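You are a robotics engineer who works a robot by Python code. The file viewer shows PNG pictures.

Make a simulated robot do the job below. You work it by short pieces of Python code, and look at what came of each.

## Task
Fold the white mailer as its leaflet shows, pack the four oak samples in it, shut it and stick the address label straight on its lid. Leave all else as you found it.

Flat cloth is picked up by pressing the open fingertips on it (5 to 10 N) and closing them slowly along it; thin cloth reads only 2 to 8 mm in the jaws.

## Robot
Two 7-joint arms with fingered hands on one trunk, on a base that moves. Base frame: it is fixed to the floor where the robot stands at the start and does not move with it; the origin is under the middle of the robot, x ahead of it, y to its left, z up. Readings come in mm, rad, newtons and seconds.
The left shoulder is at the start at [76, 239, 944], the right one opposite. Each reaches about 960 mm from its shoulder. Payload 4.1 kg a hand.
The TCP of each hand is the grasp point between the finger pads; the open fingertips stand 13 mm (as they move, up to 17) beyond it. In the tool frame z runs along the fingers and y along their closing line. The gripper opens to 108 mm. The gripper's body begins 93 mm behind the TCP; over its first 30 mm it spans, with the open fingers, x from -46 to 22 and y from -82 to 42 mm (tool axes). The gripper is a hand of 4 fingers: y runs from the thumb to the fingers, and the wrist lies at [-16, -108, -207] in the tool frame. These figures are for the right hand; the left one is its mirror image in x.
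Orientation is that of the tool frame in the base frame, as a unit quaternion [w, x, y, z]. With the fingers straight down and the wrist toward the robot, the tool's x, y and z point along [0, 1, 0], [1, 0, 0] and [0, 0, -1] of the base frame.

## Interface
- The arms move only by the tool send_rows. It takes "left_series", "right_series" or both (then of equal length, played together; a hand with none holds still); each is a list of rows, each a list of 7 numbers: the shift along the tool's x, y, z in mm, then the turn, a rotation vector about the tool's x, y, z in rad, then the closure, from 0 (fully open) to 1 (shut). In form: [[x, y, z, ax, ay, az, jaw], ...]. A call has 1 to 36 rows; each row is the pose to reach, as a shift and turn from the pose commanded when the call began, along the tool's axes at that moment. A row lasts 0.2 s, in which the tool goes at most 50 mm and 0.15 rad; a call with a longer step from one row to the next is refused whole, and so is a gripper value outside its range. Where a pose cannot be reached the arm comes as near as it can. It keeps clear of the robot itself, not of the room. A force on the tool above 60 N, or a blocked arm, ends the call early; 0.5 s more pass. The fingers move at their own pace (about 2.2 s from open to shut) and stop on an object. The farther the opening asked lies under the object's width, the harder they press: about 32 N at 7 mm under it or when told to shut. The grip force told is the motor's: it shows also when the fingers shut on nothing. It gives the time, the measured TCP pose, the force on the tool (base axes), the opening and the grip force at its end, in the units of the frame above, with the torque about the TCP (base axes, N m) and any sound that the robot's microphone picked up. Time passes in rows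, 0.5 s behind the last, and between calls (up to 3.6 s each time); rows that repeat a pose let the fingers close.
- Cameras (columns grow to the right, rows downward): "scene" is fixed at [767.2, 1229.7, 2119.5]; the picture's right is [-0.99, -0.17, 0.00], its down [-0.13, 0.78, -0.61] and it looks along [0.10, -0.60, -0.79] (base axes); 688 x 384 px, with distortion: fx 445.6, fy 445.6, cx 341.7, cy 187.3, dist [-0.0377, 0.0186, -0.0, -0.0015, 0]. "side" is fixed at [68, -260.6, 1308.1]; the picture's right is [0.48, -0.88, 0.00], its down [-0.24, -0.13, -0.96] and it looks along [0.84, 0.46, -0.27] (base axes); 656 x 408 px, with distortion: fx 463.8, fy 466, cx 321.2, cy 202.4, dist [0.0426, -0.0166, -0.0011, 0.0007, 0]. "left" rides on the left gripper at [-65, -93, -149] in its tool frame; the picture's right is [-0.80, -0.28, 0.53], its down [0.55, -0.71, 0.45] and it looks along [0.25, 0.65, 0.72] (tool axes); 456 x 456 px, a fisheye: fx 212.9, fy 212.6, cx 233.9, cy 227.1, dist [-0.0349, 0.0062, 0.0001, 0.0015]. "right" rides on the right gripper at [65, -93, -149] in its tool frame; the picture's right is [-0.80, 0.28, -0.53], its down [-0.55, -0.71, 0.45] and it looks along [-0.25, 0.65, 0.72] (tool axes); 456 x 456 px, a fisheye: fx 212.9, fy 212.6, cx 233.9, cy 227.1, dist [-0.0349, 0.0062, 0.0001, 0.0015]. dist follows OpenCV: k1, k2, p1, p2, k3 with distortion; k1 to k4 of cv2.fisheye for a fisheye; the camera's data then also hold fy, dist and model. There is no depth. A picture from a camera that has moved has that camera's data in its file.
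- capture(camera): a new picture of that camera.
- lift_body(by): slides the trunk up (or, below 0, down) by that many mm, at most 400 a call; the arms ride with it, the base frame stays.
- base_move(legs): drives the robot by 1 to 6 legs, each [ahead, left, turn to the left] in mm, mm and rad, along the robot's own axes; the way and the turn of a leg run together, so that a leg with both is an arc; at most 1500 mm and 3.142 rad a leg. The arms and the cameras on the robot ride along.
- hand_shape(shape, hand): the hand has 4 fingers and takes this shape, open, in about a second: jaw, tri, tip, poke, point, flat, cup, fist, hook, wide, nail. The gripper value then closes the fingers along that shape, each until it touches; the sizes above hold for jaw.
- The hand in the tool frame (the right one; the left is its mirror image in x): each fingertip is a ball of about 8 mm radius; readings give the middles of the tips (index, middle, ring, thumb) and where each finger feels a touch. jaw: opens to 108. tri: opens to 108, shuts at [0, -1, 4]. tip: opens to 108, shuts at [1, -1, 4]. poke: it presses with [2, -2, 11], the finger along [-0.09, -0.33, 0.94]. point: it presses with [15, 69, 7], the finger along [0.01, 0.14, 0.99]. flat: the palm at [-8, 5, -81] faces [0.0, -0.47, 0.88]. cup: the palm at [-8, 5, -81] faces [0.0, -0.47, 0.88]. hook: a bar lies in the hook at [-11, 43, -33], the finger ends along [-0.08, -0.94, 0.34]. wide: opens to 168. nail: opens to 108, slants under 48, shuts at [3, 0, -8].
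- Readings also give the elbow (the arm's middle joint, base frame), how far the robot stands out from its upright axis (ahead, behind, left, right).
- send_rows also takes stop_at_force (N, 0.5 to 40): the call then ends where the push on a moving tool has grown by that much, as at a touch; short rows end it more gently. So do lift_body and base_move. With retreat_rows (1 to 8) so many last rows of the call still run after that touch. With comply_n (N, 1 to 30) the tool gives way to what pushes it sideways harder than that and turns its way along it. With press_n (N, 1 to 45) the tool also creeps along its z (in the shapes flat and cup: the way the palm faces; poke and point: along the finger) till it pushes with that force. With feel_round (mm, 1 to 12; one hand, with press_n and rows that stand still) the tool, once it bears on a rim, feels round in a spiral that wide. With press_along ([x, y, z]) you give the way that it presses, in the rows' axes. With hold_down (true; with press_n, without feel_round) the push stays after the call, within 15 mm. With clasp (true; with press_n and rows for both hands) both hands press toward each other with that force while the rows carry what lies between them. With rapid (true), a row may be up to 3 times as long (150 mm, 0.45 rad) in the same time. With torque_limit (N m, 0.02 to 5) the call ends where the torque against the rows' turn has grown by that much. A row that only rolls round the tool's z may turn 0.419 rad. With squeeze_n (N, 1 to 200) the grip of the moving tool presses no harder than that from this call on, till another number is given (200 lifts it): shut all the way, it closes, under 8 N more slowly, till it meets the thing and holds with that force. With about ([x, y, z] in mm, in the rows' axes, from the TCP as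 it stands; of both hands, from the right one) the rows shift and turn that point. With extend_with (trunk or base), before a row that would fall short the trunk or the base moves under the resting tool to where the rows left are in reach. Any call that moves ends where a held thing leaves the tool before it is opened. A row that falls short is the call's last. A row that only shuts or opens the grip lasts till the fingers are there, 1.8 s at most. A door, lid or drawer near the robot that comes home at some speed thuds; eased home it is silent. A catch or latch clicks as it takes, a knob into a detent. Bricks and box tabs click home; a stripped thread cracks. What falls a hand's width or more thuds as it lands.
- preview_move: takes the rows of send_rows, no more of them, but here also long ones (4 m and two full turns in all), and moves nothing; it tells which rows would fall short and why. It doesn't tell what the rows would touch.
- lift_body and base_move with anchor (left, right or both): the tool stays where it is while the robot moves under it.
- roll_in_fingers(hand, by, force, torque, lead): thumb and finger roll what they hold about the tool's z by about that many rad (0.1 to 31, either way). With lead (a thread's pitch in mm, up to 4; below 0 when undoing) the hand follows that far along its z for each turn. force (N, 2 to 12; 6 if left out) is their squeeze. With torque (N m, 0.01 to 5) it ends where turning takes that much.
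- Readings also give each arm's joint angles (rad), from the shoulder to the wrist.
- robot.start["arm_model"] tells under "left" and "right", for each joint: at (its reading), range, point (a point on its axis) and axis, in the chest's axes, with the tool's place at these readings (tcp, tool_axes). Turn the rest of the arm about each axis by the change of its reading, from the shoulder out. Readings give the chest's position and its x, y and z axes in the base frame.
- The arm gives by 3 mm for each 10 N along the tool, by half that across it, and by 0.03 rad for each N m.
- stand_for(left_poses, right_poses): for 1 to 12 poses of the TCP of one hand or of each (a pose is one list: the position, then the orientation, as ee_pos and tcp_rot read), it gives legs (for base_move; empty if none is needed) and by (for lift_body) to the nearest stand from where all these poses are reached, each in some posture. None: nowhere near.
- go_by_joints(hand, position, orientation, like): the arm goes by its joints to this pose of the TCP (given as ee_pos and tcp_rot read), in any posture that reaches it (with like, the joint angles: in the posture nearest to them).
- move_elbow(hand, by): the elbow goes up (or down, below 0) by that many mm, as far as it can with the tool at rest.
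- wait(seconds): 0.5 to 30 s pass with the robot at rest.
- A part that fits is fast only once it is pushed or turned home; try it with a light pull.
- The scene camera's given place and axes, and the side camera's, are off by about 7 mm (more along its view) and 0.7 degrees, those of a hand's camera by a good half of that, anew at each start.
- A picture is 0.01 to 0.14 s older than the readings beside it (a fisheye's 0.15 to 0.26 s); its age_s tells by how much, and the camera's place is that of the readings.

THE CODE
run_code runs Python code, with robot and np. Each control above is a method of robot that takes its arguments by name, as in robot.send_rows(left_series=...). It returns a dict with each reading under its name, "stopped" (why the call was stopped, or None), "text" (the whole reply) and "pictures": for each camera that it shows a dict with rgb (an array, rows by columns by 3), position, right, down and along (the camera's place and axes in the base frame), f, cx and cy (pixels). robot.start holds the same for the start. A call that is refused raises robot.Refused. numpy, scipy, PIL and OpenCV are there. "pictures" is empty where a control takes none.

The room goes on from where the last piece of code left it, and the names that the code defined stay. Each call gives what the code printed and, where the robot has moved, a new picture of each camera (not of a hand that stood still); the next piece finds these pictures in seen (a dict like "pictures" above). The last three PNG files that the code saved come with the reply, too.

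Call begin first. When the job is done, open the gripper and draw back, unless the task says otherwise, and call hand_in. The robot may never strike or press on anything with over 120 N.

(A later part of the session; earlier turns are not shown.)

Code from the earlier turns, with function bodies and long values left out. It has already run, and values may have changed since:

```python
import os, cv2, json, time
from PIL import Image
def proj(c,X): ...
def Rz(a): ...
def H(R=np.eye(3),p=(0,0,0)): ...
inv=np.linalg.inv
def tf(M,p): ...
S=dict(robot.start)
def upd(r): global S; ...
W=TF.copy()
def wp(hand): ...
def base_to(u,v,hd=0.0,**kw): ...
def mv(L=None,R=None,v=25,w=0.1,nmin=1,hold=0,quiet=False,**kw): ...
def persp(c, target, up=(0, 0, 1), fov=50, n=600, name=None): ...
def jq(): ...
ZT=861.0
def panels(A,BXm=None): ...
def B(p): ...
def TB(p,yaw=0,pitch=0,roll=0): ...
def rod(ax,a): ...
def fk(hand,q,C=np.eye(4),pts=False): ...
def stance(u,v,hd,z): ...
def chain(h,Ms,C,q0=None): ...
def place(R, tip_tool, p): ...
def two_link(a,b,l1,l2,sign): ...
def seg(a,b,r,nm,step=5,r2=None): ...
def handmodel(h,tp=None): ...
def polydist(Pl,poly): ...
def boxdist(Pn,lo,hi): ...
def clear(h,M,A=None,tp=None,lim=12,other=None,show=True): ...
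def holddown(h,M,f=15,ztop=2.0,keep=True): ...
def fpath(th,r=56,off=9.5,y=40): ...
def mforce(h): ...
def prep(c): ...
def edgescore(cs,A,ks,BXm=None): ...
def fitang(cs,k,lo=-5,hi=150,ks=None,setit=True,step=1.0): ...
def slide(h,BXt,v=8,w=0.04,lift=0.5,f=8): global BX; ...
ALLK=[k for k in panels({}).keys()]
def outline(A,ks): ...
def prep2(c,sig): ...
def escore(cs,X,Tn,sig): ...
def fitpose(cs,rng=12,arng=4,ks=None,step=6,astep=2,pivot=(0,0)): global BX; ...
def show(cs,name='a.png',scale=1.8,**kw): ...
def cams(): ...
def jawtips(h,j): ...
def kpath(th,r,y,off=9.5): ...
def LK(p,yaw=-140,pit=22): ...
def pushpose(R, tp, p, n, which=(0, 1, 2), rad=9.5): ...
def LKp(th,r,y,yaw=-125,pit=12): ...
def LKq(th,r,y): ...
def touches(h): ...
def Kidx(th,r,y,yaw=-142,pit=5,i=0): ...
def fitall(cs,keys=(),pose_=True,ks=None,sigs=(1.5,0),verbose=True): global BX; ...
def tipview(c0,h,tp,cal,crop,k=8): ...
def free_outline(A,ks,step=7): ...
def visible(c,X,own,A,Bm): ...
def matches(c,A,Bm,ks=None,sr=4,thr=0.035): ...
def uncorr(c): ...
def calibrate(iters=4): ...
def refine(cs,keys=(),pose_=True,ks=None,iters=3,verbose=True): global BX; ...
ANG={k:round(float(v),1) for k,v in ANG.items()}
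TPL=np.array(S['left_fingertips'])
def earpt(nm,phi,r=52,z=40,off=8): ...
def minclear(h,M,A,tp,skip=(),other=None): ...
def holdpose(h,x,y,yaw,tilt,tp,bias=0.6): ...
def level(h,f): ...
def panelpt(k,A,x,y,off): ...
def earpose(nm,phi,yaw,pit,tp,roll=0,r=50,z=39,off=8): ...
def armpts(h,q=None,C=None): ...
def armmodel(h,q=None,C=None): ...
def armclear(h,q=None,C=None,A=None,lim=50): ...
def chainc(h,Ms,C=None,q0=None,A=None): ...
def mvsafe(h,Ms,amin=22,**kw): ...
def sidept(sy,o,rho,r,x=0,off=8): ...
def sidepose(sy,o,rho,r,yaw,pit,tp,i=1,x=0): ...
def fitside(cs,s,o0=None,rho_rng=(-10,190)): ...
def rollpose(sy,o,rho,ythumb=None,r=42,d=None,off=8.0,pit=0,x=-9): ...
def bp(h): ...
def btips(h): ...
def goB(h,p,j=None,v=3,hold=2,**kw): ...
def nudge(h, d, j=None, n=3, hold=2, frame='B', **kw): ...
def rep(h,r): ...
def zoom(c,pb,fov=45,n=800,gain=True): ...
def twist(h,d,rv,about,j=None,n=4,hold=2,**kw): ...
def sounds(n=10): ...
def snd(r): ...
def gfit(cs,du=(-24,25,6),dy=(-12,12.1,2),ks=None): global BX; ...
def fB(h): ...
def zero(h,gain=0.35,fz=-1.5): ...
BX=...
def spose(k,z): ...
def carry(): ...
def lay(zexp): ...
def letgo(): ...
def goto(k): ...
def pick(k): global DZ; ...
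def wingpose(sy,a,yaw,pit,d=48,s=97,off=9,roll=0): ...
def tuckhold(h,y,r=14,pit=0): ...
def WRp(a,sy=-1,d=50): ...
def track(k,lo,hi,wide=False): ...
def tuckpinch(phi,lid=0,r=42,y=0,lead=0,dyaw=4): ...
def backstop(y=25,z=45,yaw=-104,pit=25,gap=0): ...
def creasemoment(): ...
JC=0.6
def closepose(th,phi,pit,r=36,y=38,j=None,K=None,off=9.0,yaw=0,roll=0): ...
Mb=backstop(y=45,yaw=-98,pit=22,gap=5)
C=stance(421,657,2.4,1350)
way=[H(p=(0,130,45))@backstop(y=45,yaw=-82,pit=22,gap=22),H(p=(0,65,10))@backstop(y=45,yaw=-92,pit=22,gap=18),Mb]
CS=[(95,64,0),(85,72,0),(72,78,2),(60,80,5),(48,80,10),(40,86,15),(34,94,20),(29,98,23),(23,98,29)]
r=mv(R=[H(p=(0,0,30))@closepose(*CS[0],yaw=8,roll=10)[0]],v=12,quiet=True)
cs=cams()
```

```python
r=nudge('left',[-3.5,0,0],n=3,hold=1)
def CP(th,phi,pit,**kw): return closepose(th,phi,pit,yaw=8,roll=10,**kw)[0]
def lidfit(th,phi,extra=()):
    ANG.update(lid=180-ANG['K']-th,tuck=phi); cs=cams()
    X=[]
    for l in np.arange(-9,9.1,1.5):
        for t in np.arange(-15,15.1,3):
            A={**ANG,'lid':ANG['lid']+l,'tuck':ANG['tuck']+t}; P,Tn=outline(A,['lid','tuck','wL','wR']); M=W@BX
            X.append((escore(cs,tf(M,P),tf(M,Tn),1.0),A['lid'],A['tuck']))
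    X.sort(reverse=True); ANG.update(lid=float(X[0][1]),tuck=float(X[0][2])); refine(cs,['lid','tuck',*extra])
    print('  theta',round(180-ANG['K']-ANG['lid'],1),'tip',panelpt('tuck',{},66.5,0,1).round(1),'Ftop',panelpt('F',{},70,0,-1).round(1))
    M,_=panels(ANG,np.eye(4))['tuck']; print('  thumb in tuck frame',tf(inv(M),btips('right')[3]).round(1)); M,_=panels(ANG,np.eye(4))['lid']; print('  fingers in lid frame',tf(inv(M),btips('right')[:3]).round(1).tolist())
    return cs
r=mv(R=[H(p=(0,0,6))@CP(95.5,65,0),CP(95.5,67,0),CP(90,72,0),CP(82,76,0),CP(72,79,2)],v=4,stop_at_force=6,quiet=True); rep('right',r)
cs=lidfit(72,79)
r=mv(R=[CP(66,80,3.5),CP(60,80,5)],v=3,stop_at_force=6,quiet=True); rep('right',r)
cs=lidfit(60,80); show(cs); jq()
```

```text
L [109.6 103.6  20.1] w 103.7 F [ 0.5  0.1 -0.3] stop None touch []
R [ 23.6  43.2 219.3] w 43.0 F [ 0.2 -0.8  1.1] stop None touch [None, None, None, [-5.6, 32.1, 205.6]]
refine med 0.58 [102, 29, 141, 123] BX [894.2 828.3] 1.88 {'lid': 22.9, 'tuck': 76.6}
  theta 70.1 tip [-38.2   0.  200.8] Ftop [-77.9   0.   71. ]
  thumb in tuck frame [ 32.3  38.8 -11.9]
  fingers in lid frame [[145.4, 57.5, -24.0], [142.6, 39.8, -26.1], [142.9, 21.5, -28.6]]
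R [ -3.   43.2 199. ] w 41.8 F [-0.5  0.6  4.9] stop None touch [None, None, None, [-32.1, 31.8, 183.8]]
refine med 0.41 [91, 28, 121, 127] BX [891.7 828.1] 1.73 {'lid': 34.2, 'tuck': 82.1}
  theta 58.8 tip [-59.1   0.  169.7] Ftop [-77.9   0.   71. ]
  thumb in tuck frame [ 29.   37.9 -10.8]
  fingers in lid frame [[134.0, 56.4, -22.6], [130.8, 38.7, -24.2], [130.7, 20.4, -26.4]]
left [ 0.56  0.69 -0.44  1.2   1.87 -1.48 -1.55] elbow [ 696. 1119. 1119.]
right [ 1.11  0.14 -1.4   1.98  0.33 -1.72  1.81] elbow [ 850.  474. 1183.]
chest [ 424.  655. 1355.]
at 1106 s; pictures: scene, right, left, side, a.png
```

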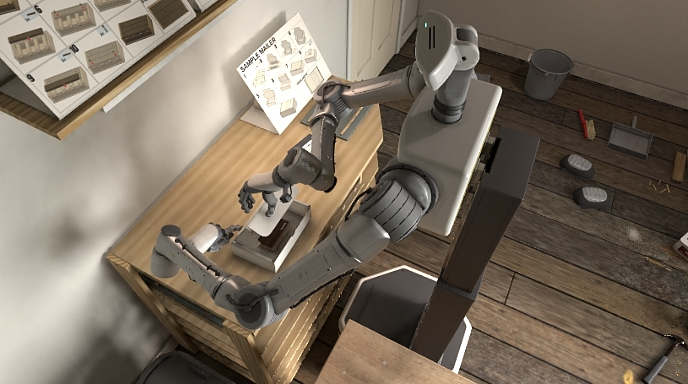

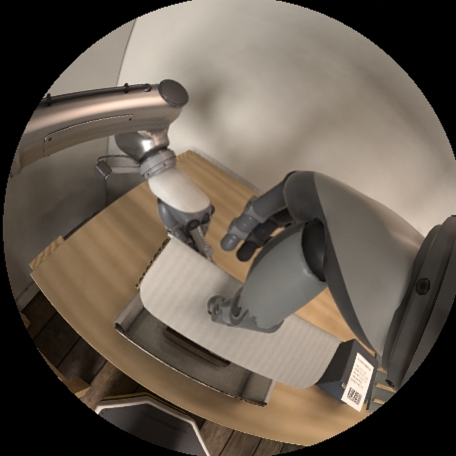

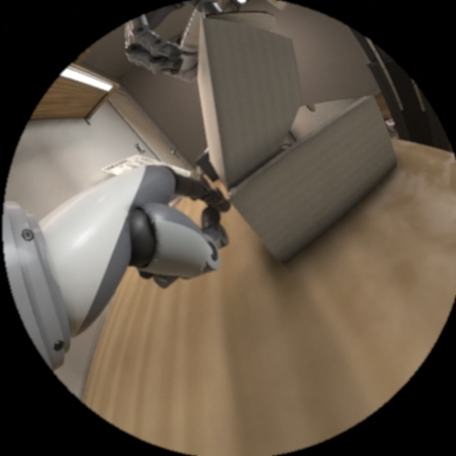

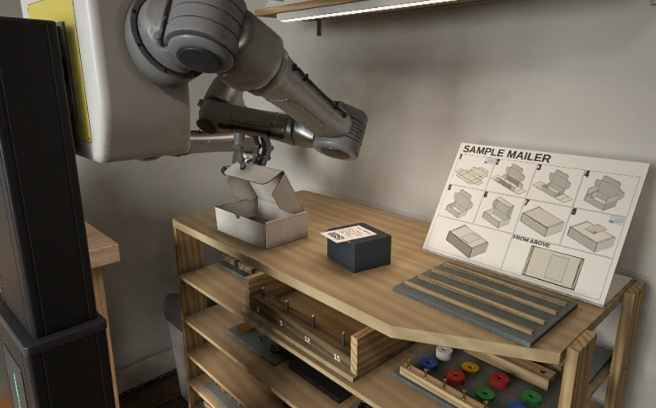

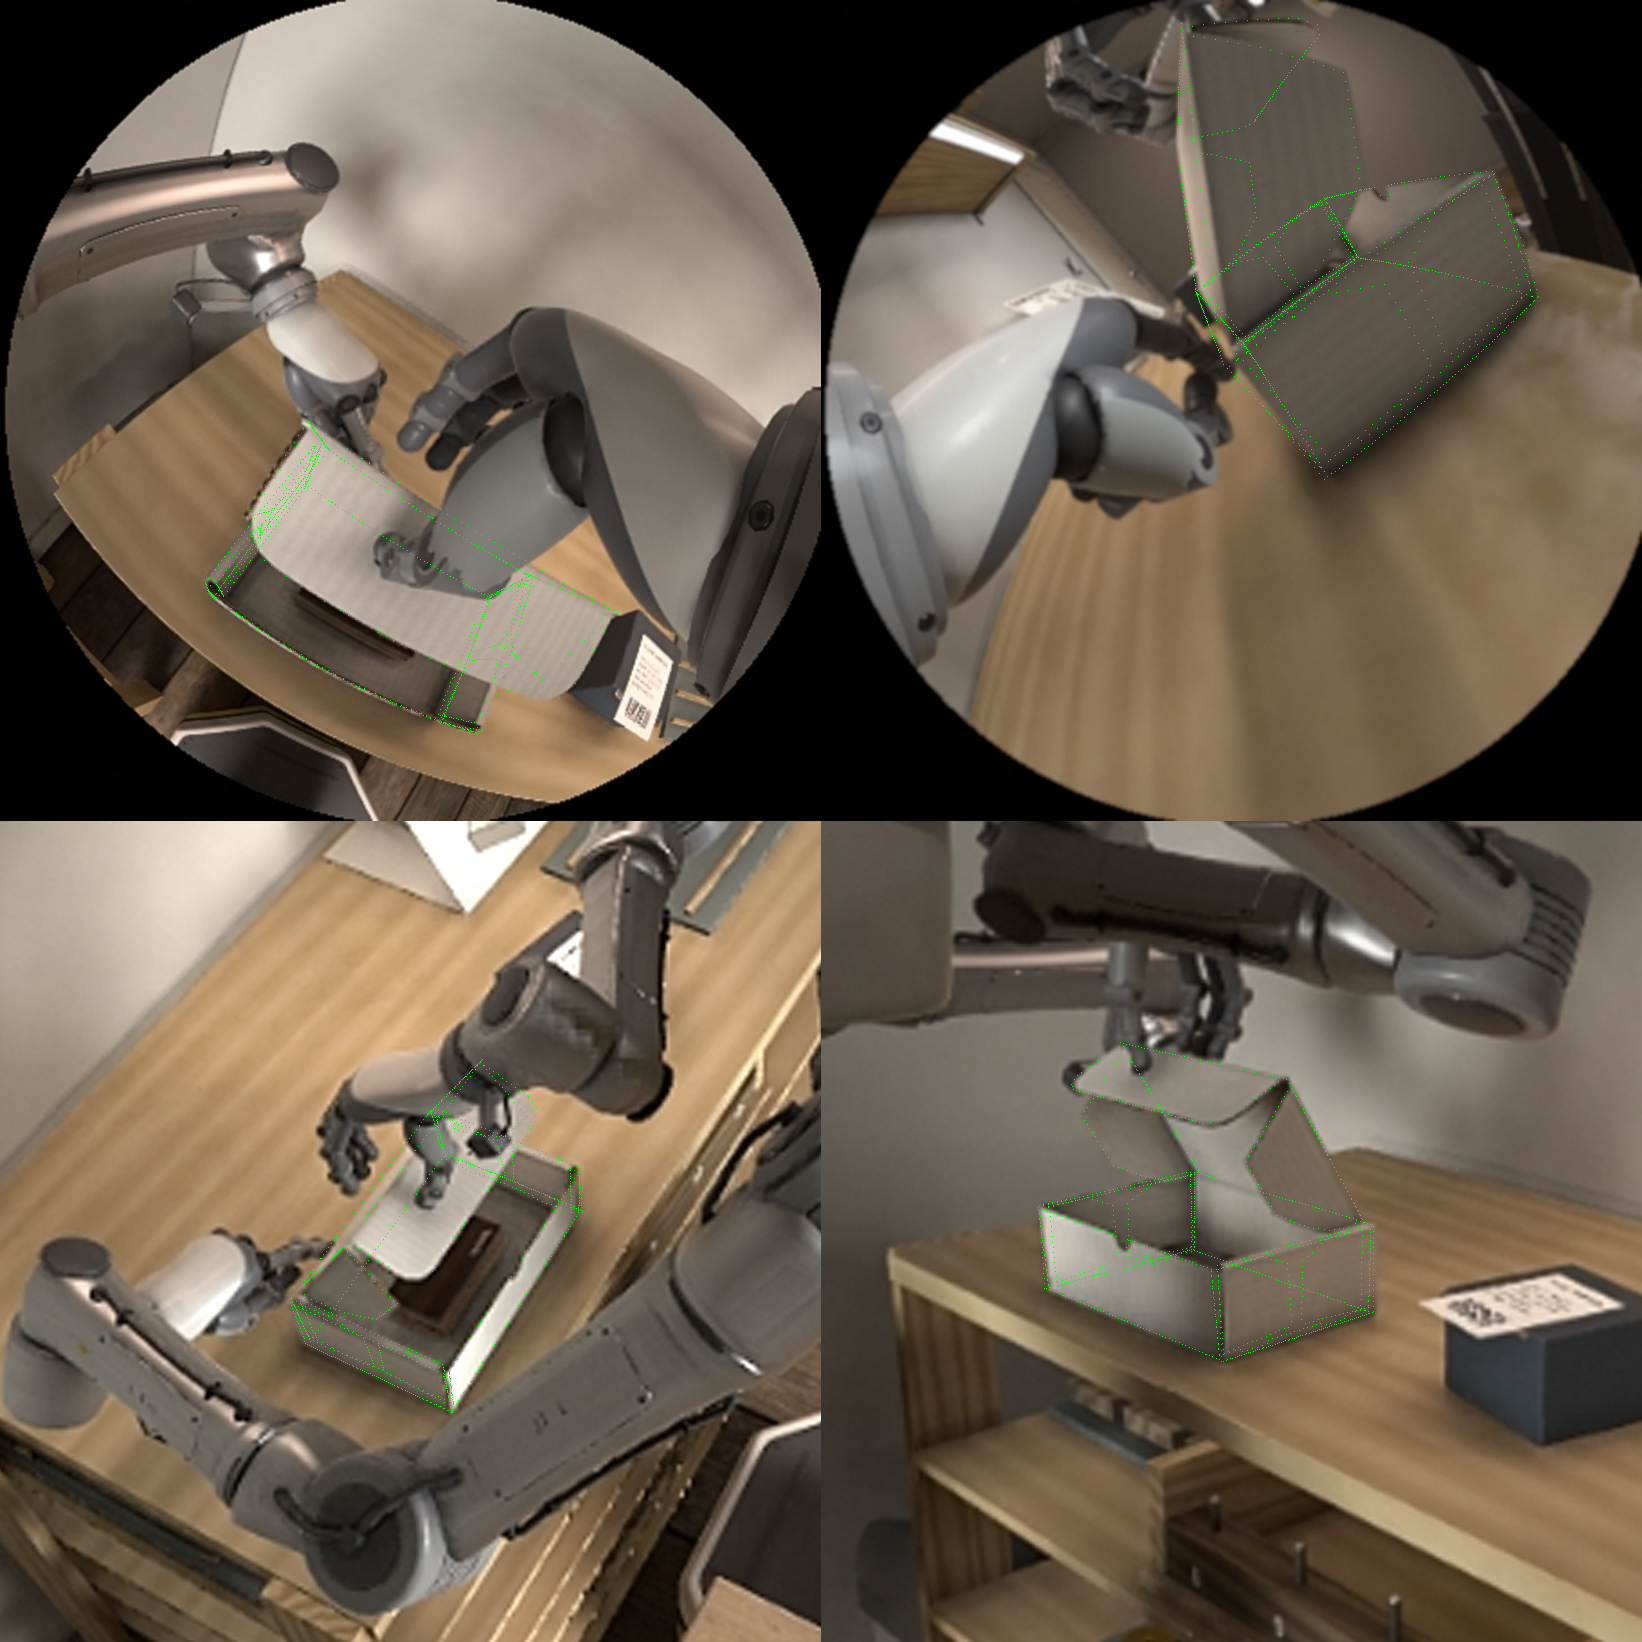

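```python
def hpitch(h='right'):
    z=(inv(BX)@wp(h))[:3,2]; return np.degrees(np.arctan2(z[0],-z[2]))
def step(th,phi,pit,v=2.5,f=8,extra=()):
    M,_=panels(ANG,np.eye(4))['tuck']; t=tf(inv(M),btips('right')[3]); th0=180-ANG['K']-ANG['lid']; ph0=ANG['tuck']; p0=PIT[0]
    way=[]
    for s in (0.5,1):
        a,b,c=th0+(th-th0)*s,ph0+(phi-ph0)*s,p0+(pit-p0)*s
        rr=t[0]-0.14*(((b-a)-(ph0-th0))-(c-p0))
        Mt=closepose(a,b,c,r=rr,y=t[1],off=-t[2],yaw=8,roll=10)[0]
        way.append(Mt)
    M0=closepose(th0,ph0,p0,r=t[0],y=t[1],off=-t[2],yaw=8,roll=10)[0]
    d=wp('right')[:3,3]-M0[:3,3]; way=[H(p=d)@m for m in way]
    r=mv(R=way,v=v,w=0.04,stop_at_force=f,hold=2,quiet=True); PIT[0]=pit; rep('right',r); rep('left',r)
    return lidfit(th,phi,extra)
PIT=[5]
cs=step(51,82,6)
cs=step(43,85,7.5,extra=('K',)); show(cs); jq()
```

```text
R [-13.9  42.9 184.8] w 41.7 F [-1.8 -1.6  2.7] stop None touch [None, None, None, [-42.9, 33.3, 168.6]]
L [110.5 105.5  20.5] w 103.7 F [ 0.1 -0.1  0. ] stop None touch []
refine med 0.32 [94, 11, 122, 121] BX [892.3 828.3] 1.61 {'lid': 41.6, 'tuck': 83.1}
  theta 51.4 tip [-70.1   0.  150.3] Ftop [-77.9   0.   71. ]
  thumb in tuck frame [ 28.8  37.3 -11.1]
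  fingers in lid frame [[127.7, 55.6, -19.9], [124.6, 37.9, -21.2], [124.4, 19.7, -23.5]]
R [-28.8  44.8 166.1] w 41.8 F [-0.8 -0.1  2.7] stop None touch [None, None, None, [-54.4, 34.7, 149.6]]
L [109.7 105.8  20.4] w 103.7 F [0.3 0.5 0.1] stop None touch []
refine med 0.61 [85, 11, 114, 111] BX [893.9 829.2] 1.27 {'lid': 50.3, 'tuck': 78.5, 'K': 86.6}
  theta 43.1 tip [-82.6   0.  132.5] Ftop [-77.9   0.   71. ]
  thumb in tuck frame [30.6 38.6 -7.6]
  fingers in lid frame [[123.6, 56.7, -14.1], [120.2, 39.0, -14.9], [119.7, 20.7, -17.2]]
left [ 0.56  0.69 -0.44  1.2   1.87 -1.48 -1.55] elbow [ 696. 1115. 1120.]
right [ 1.06  0.11 -1.52  1.98  0.21 -1.75  1.88] elbow [ 838.  481. 1164.]
chest [ 424.  655. 1355.]
at 1111 s; pictures: scene, right, side, a.png
```

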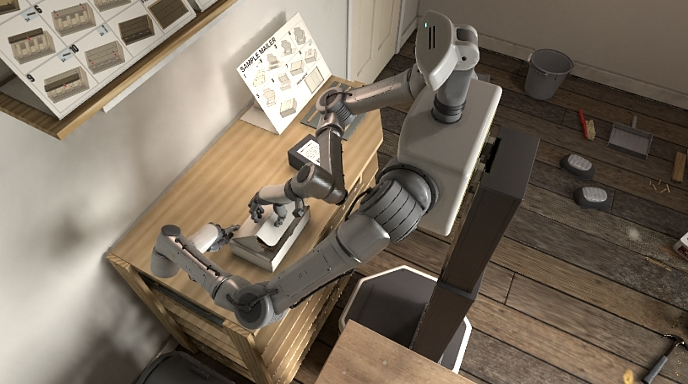

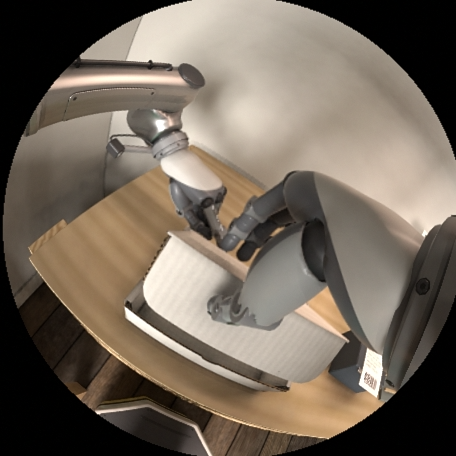

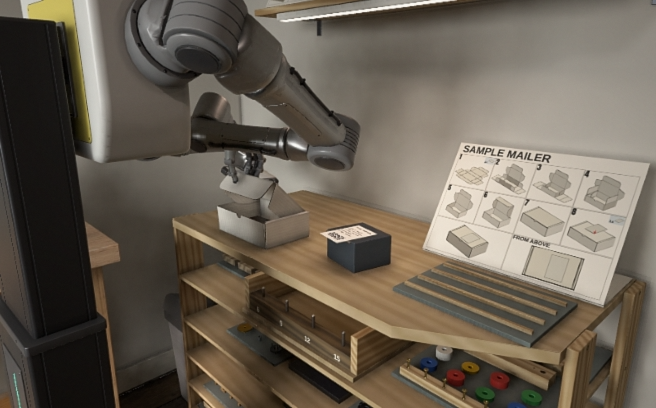

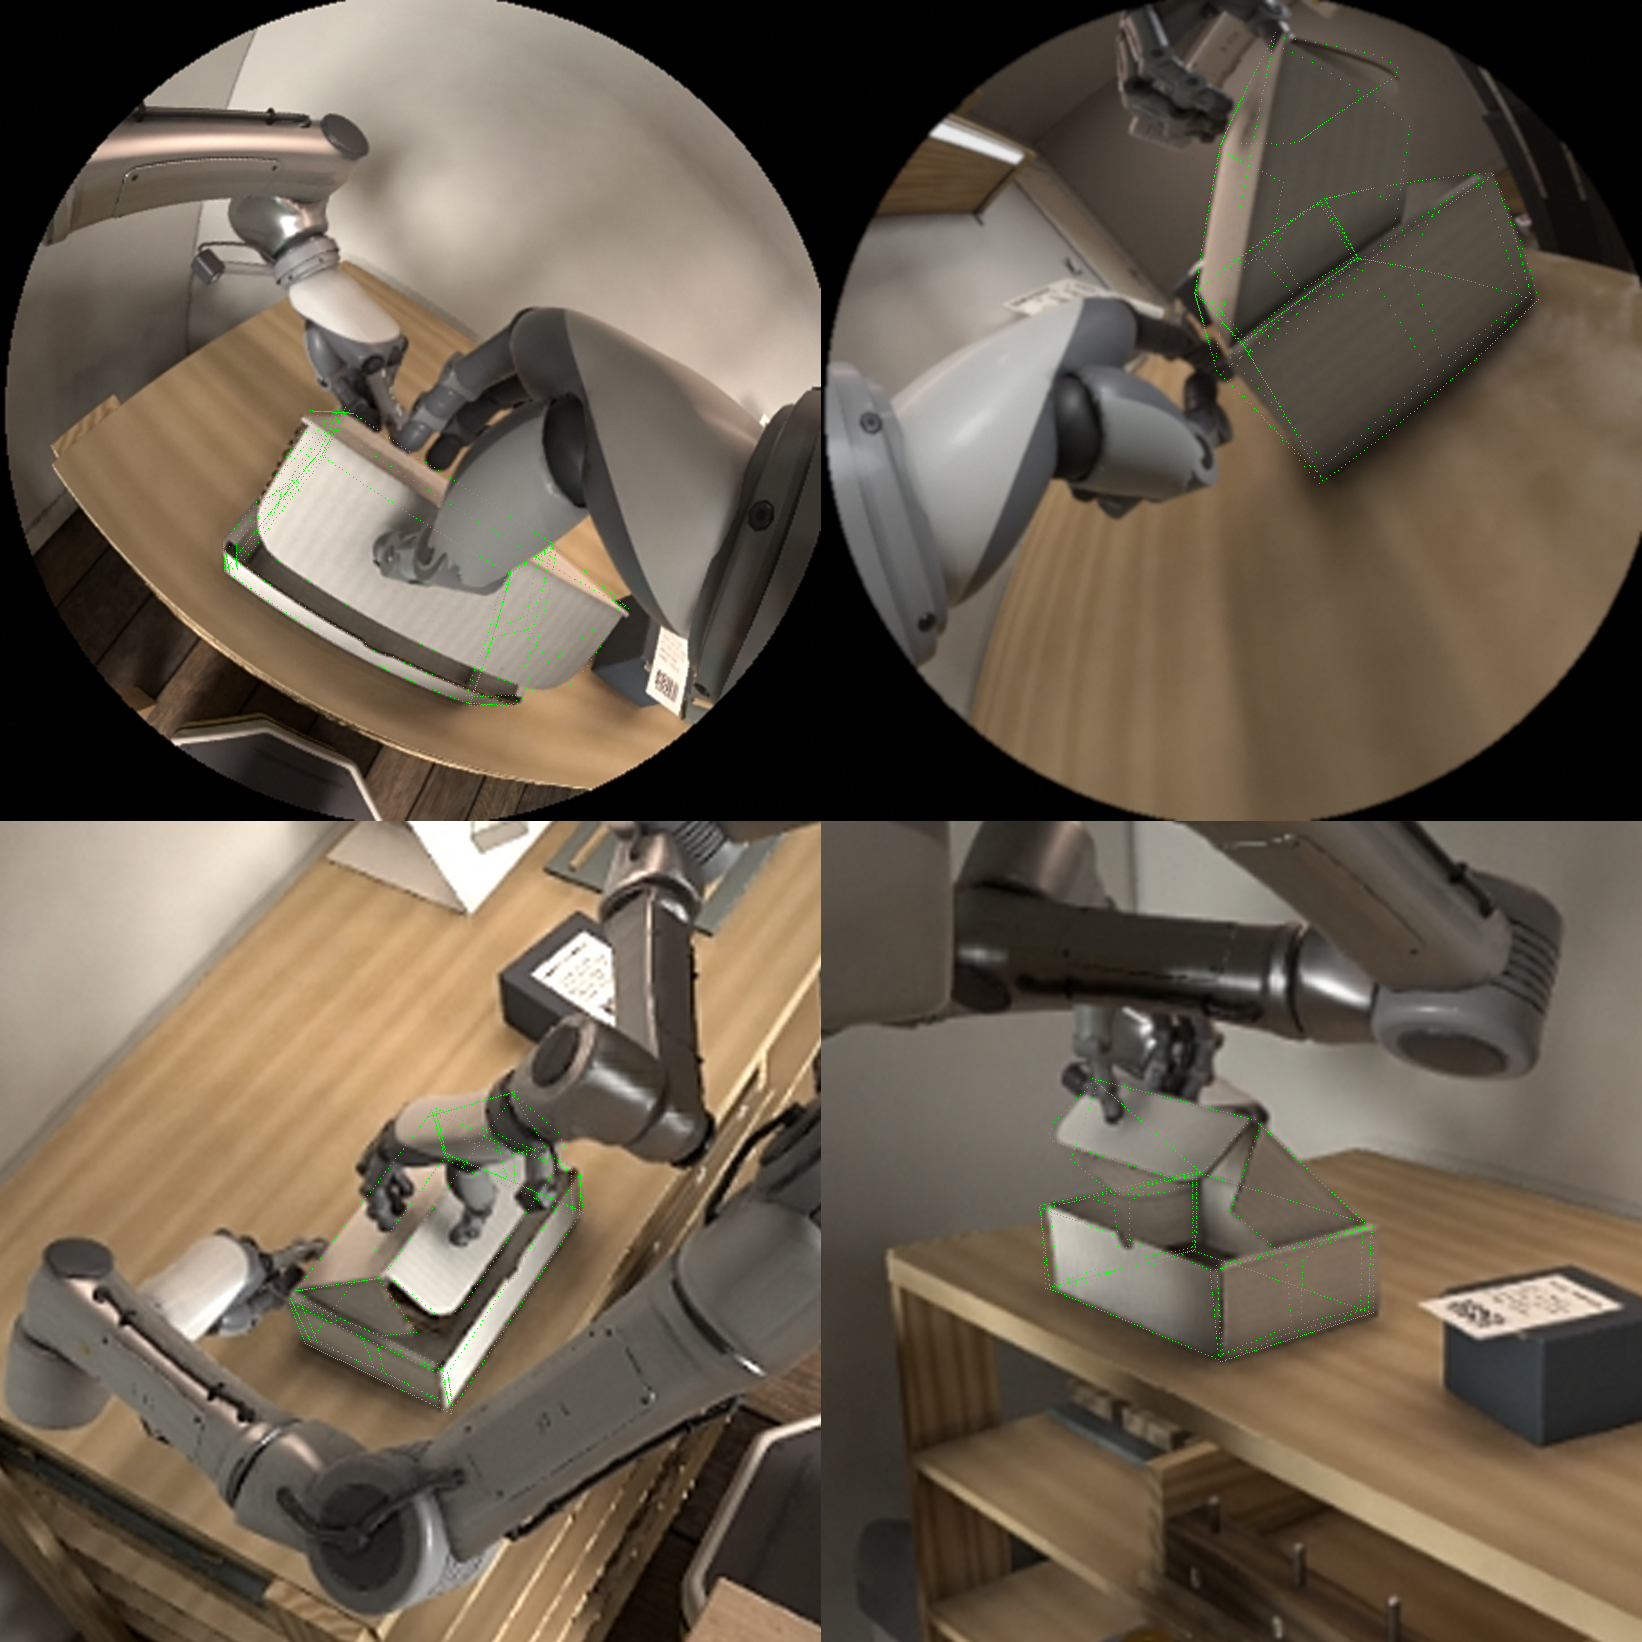

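```python
cs=step(39,88,9)
cs=step(34,95,10.5,f=9,extra=('K','F')); show(cs); jq()
```

```text
R [-32.3  42.5 152.3] w 42.4 F [-3.3  0.3  2.7] stop None touch [None, None, None, [-56.4, 35.9, 138.9]]
L [107.5 105.5  20.5] w 103.7 F [ 1.2 -0.5  0.4] stop None touch [[79.4, 46.0, 47.0], None, None, None]
refine med 0.36 [83, 11, 107, 108] BX [898.  825.3] 0.32 {'lid': 55.7, 'tuck': 81.0}
  theta 37.7 tip [-85.7   0.  115. ] Ftop [-77.9   0.   71. ]
  thumb in tuck frame [31.4 39.6 -9. ]
  fingers in lid frame [[118.8, 59.2, -11.2], [115.2, 41.5, -11.9], [114.4, 23.3, -14.3]]
R [-35.6  45.8 141.7] w 43.2 F [-4.1 -0.3  3.5] stop None touch [None, None, None, [-57.6, 39.1, 130.3]]
L [101.9 111.1  20.4] w 103.7 F [ 2.1 -0.4 -0.3] stop None touch [[74.8, 51.6, 45.9], None, None, None]
refine med 0.33 [88, 16, 101, 99] BX [898.  822.8] 0.29 {'lid': 48.3, 'tuck': 104.5, 'K': 95.0, 'F': 87.2}
  theta 36.7 tip [-74.6   0.   96.5] Ftop [-76.4   0.   71.1]
  thumb in tuck frame [28.2 42.5 -5.2]
  fingers in lid frame [[103.1, 61.3, -12.6], [99.7, 43.6, -13.2], [99.0, 25.3, -15.3]]
left [ 0.56  0.69 -0.44  1.2   1.87 -1.48 -1.55] elbow [ 696. 1115. 1120.]
right [ 1.04  0.1  -1.59  1.94  0.13 -1.74  1.92] elbow [ 835.  480. 1152.]
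chest [ 424.  656. 1354.]
at 1115 s; pictures: scene, right, side, a.png
```

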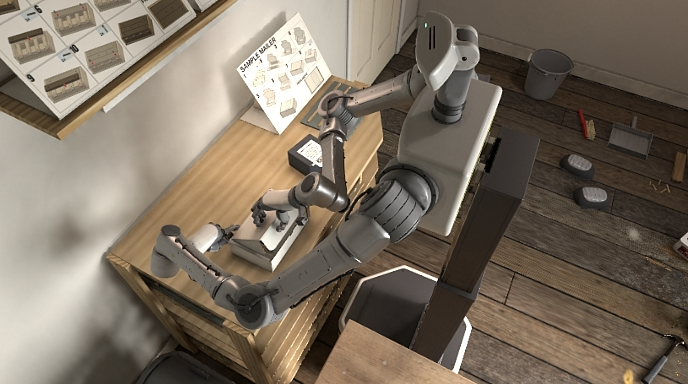

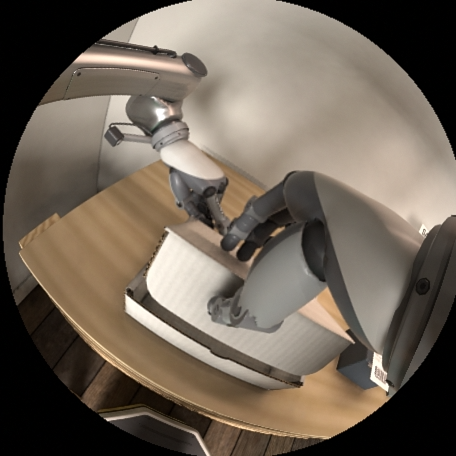

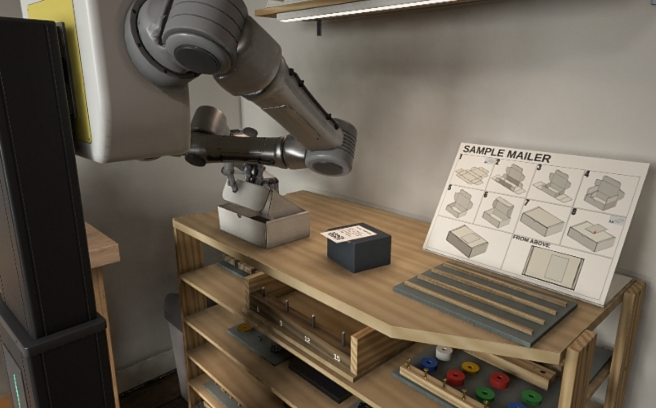

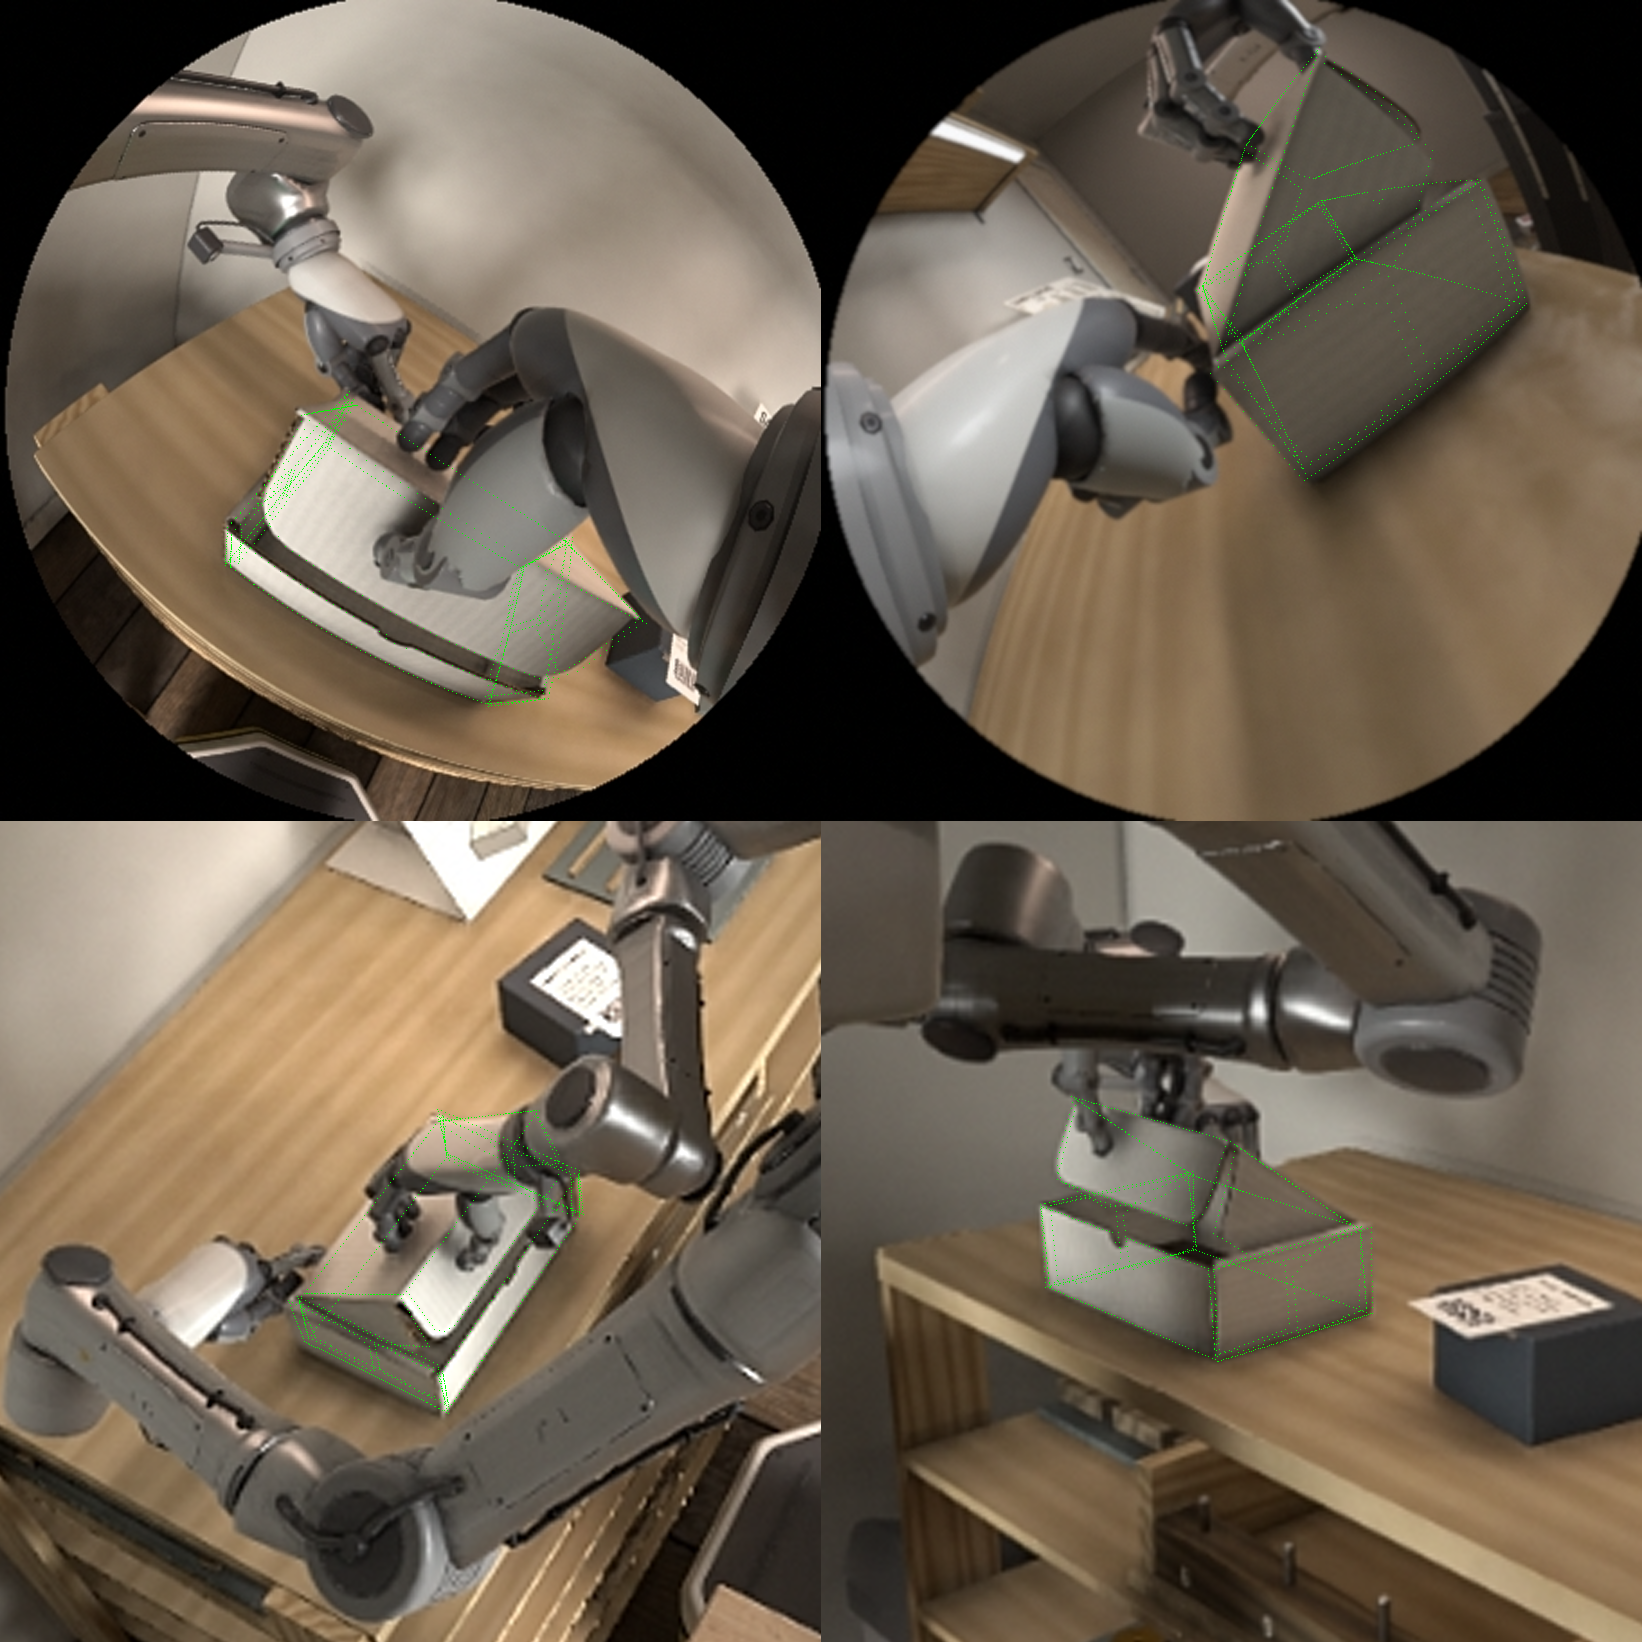

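```python
for K in (86,88.5):
    ANG.update(K=K,F=86.5); BX=H(Rz(np.radians(0.3)),[898,824,ZT]); cs=lidfit(34,93)
def zshow(cs,pb=(-70,0,90),fov=(75,60,9,17),n=800,name='a.png',ov=True):
    ims=[]
    for c,f in zip(cs,fov):
        v=persp(c,B(pb),fov=f,n=n); im=v['rgb'].copy()
        if ov:
            X=outline(ANG,ALLK)[0]
            for u,w_ in proj(v,tf(W@BX,X)):
                if 0<=u<n and 0<=w_<n: cv2.circle(im,(int(round(u)),int(round(w_))),1,(0,255,0),-1)
        ims.append(im)
    Image.fromarray(np.vstack([np.hstack(ims[:2]),np.hstack(ims[2:])])).save(name)
ANG.update(K=86.5); cs=lidfit(34,93); zshow(cs,fov=(85,60,15,17))
```

```text
refine med 0.3 [93, 6, 99, 98] BX [898.9 824.8] 0.27 {'lid': 59.4, 'tuck': 93.8}
  theta 34.6 tip [-75.4   0.   96.9] Ftop [-77.3   0.   71. ]
  thumb in tuck frame [ 29.6  40.5 -10.8]
  fingers in lid frame [[112.4, 59.3, -9.5], [108.9, 41.6, -10.0], [108.2, 23.3, -12.1]]
refine med 0.3 [93, 8, 103, 96] BX [898.8 824.5] 0.37 {'lid': 56.5, 'tuck': 96.9}
  theta 35.0 tip [-75.2   0.   96.3] Ftop [-77.3   0.   71. ]
  thumb in tuck frame [28.7 40.9 -9.5]
  fingers in lid frame [[109.8, 59.6, -10.4], [106.4, 41.9, -10.9], [105.7, 23.6, -12.9]]
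refine med 0.32 [95, 7, 99, 98] BX [898.8 824.7] 0.27 {'lid': 58.9, 'tuck': 94.5}
  theta 34.6 tip [-75.4   0.   96.5] Ftop [-77.3   0.   71. ]
  thumb in tuck frame [ 29.2  40.6 -10.6]
  fingers in lid frame [[111.9, 59.4, -9.8], [108.4, 41.7, -10.3], [107.7, 23.4, -12.4]]
at 1115 s; pictures: a.png
```

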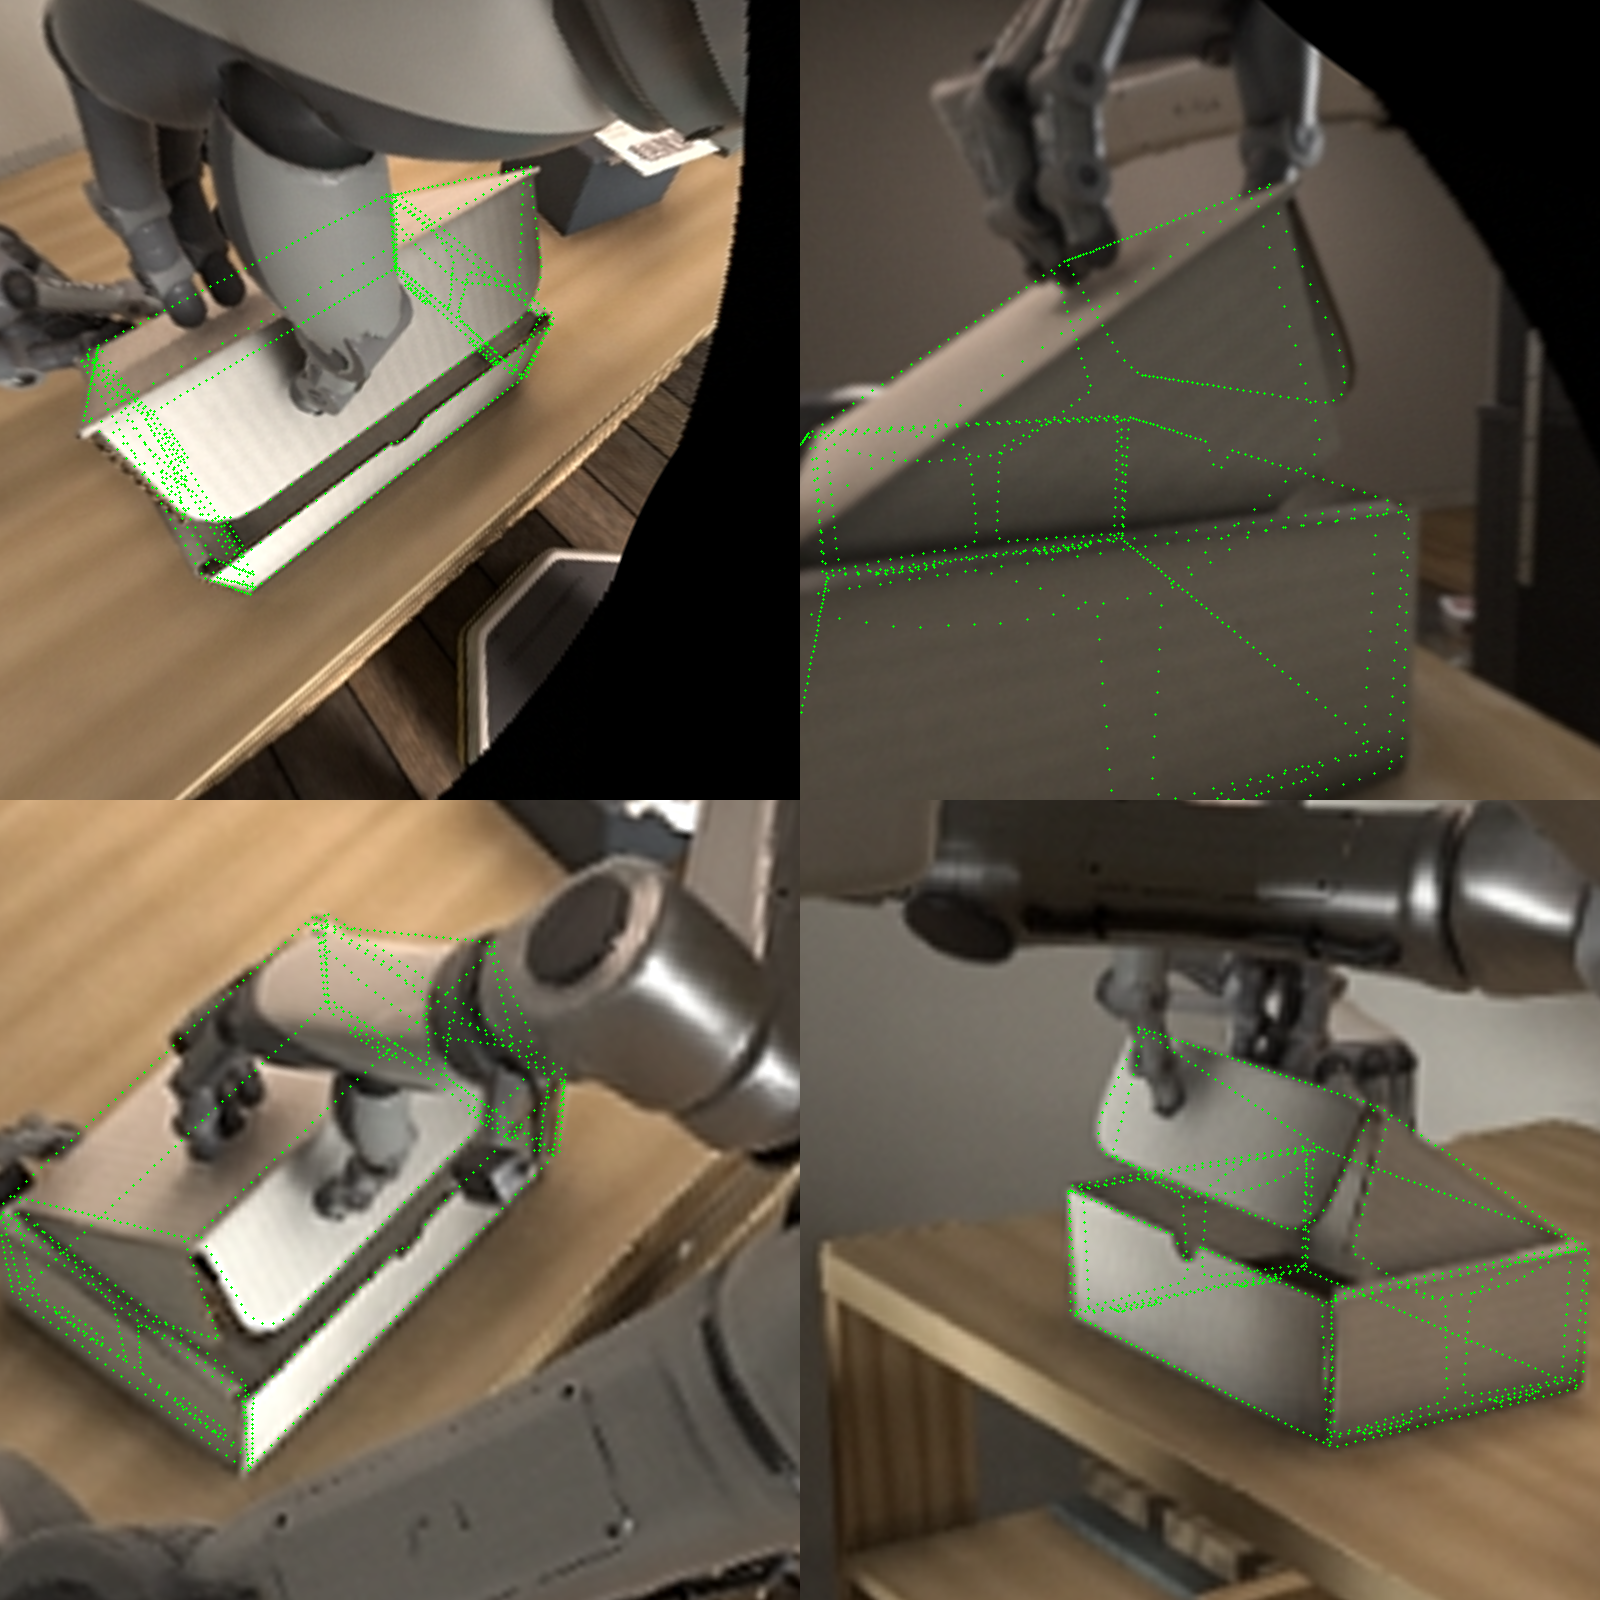

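```python
ANG.update(K=89.5); cs=lidfit(35,98)
ph=ANG['tuck']
cs=step(29.5,ph+2.0,13,v=2,f=9); zshow(cs,fov=(85,60,15,17))
```

```text
refine med 0.34 [95, 8, 101, 96] BX [898.9 824.3] 0.39 {'lid': 55.3, 'tuck': 98.0}
  theta 35.2 tip [-75.2   0.   96.2] Ftop [-77.3   0.   71. ]
  thumb in tuck frame [28.5 41.1 -8.9]
  fingers in lid frame [[108.8, 59.8, -10.7], [105.4, 42.1, -11.2], [104.7, 23.8, -13.3]]
R [-41.6  47.6 127.4] w 42.1 F [-4.7 -1.2  2.9] stop None touch [None, None, None, [-62.5, 41.9, 115.0]]
L [102.2 112.1  19.8] w 103.7 F [3.6 0.4 0.1] stop None touch [[75.2, 51.7, 45.7], None, None, None]
refine med 0.51 [90, 10, 94, 89] BX [899.1 825.9] 0.45 {'lid': 62.3, 'tuck': 103.2}
  theta 28.2 tip [-71.4   0.   75.9] Ftop [-77.3   0.   71. ]
  thumb in tuck frame [25.1 40.7 -9.6]
  fingers in lid frame [[105.3, 58.8, -9.7], [101.9, 41.1, -9.9], [101.2, 22.8, -12.0]]
at 1117 s; pictures: scene, right, side, a.png
```

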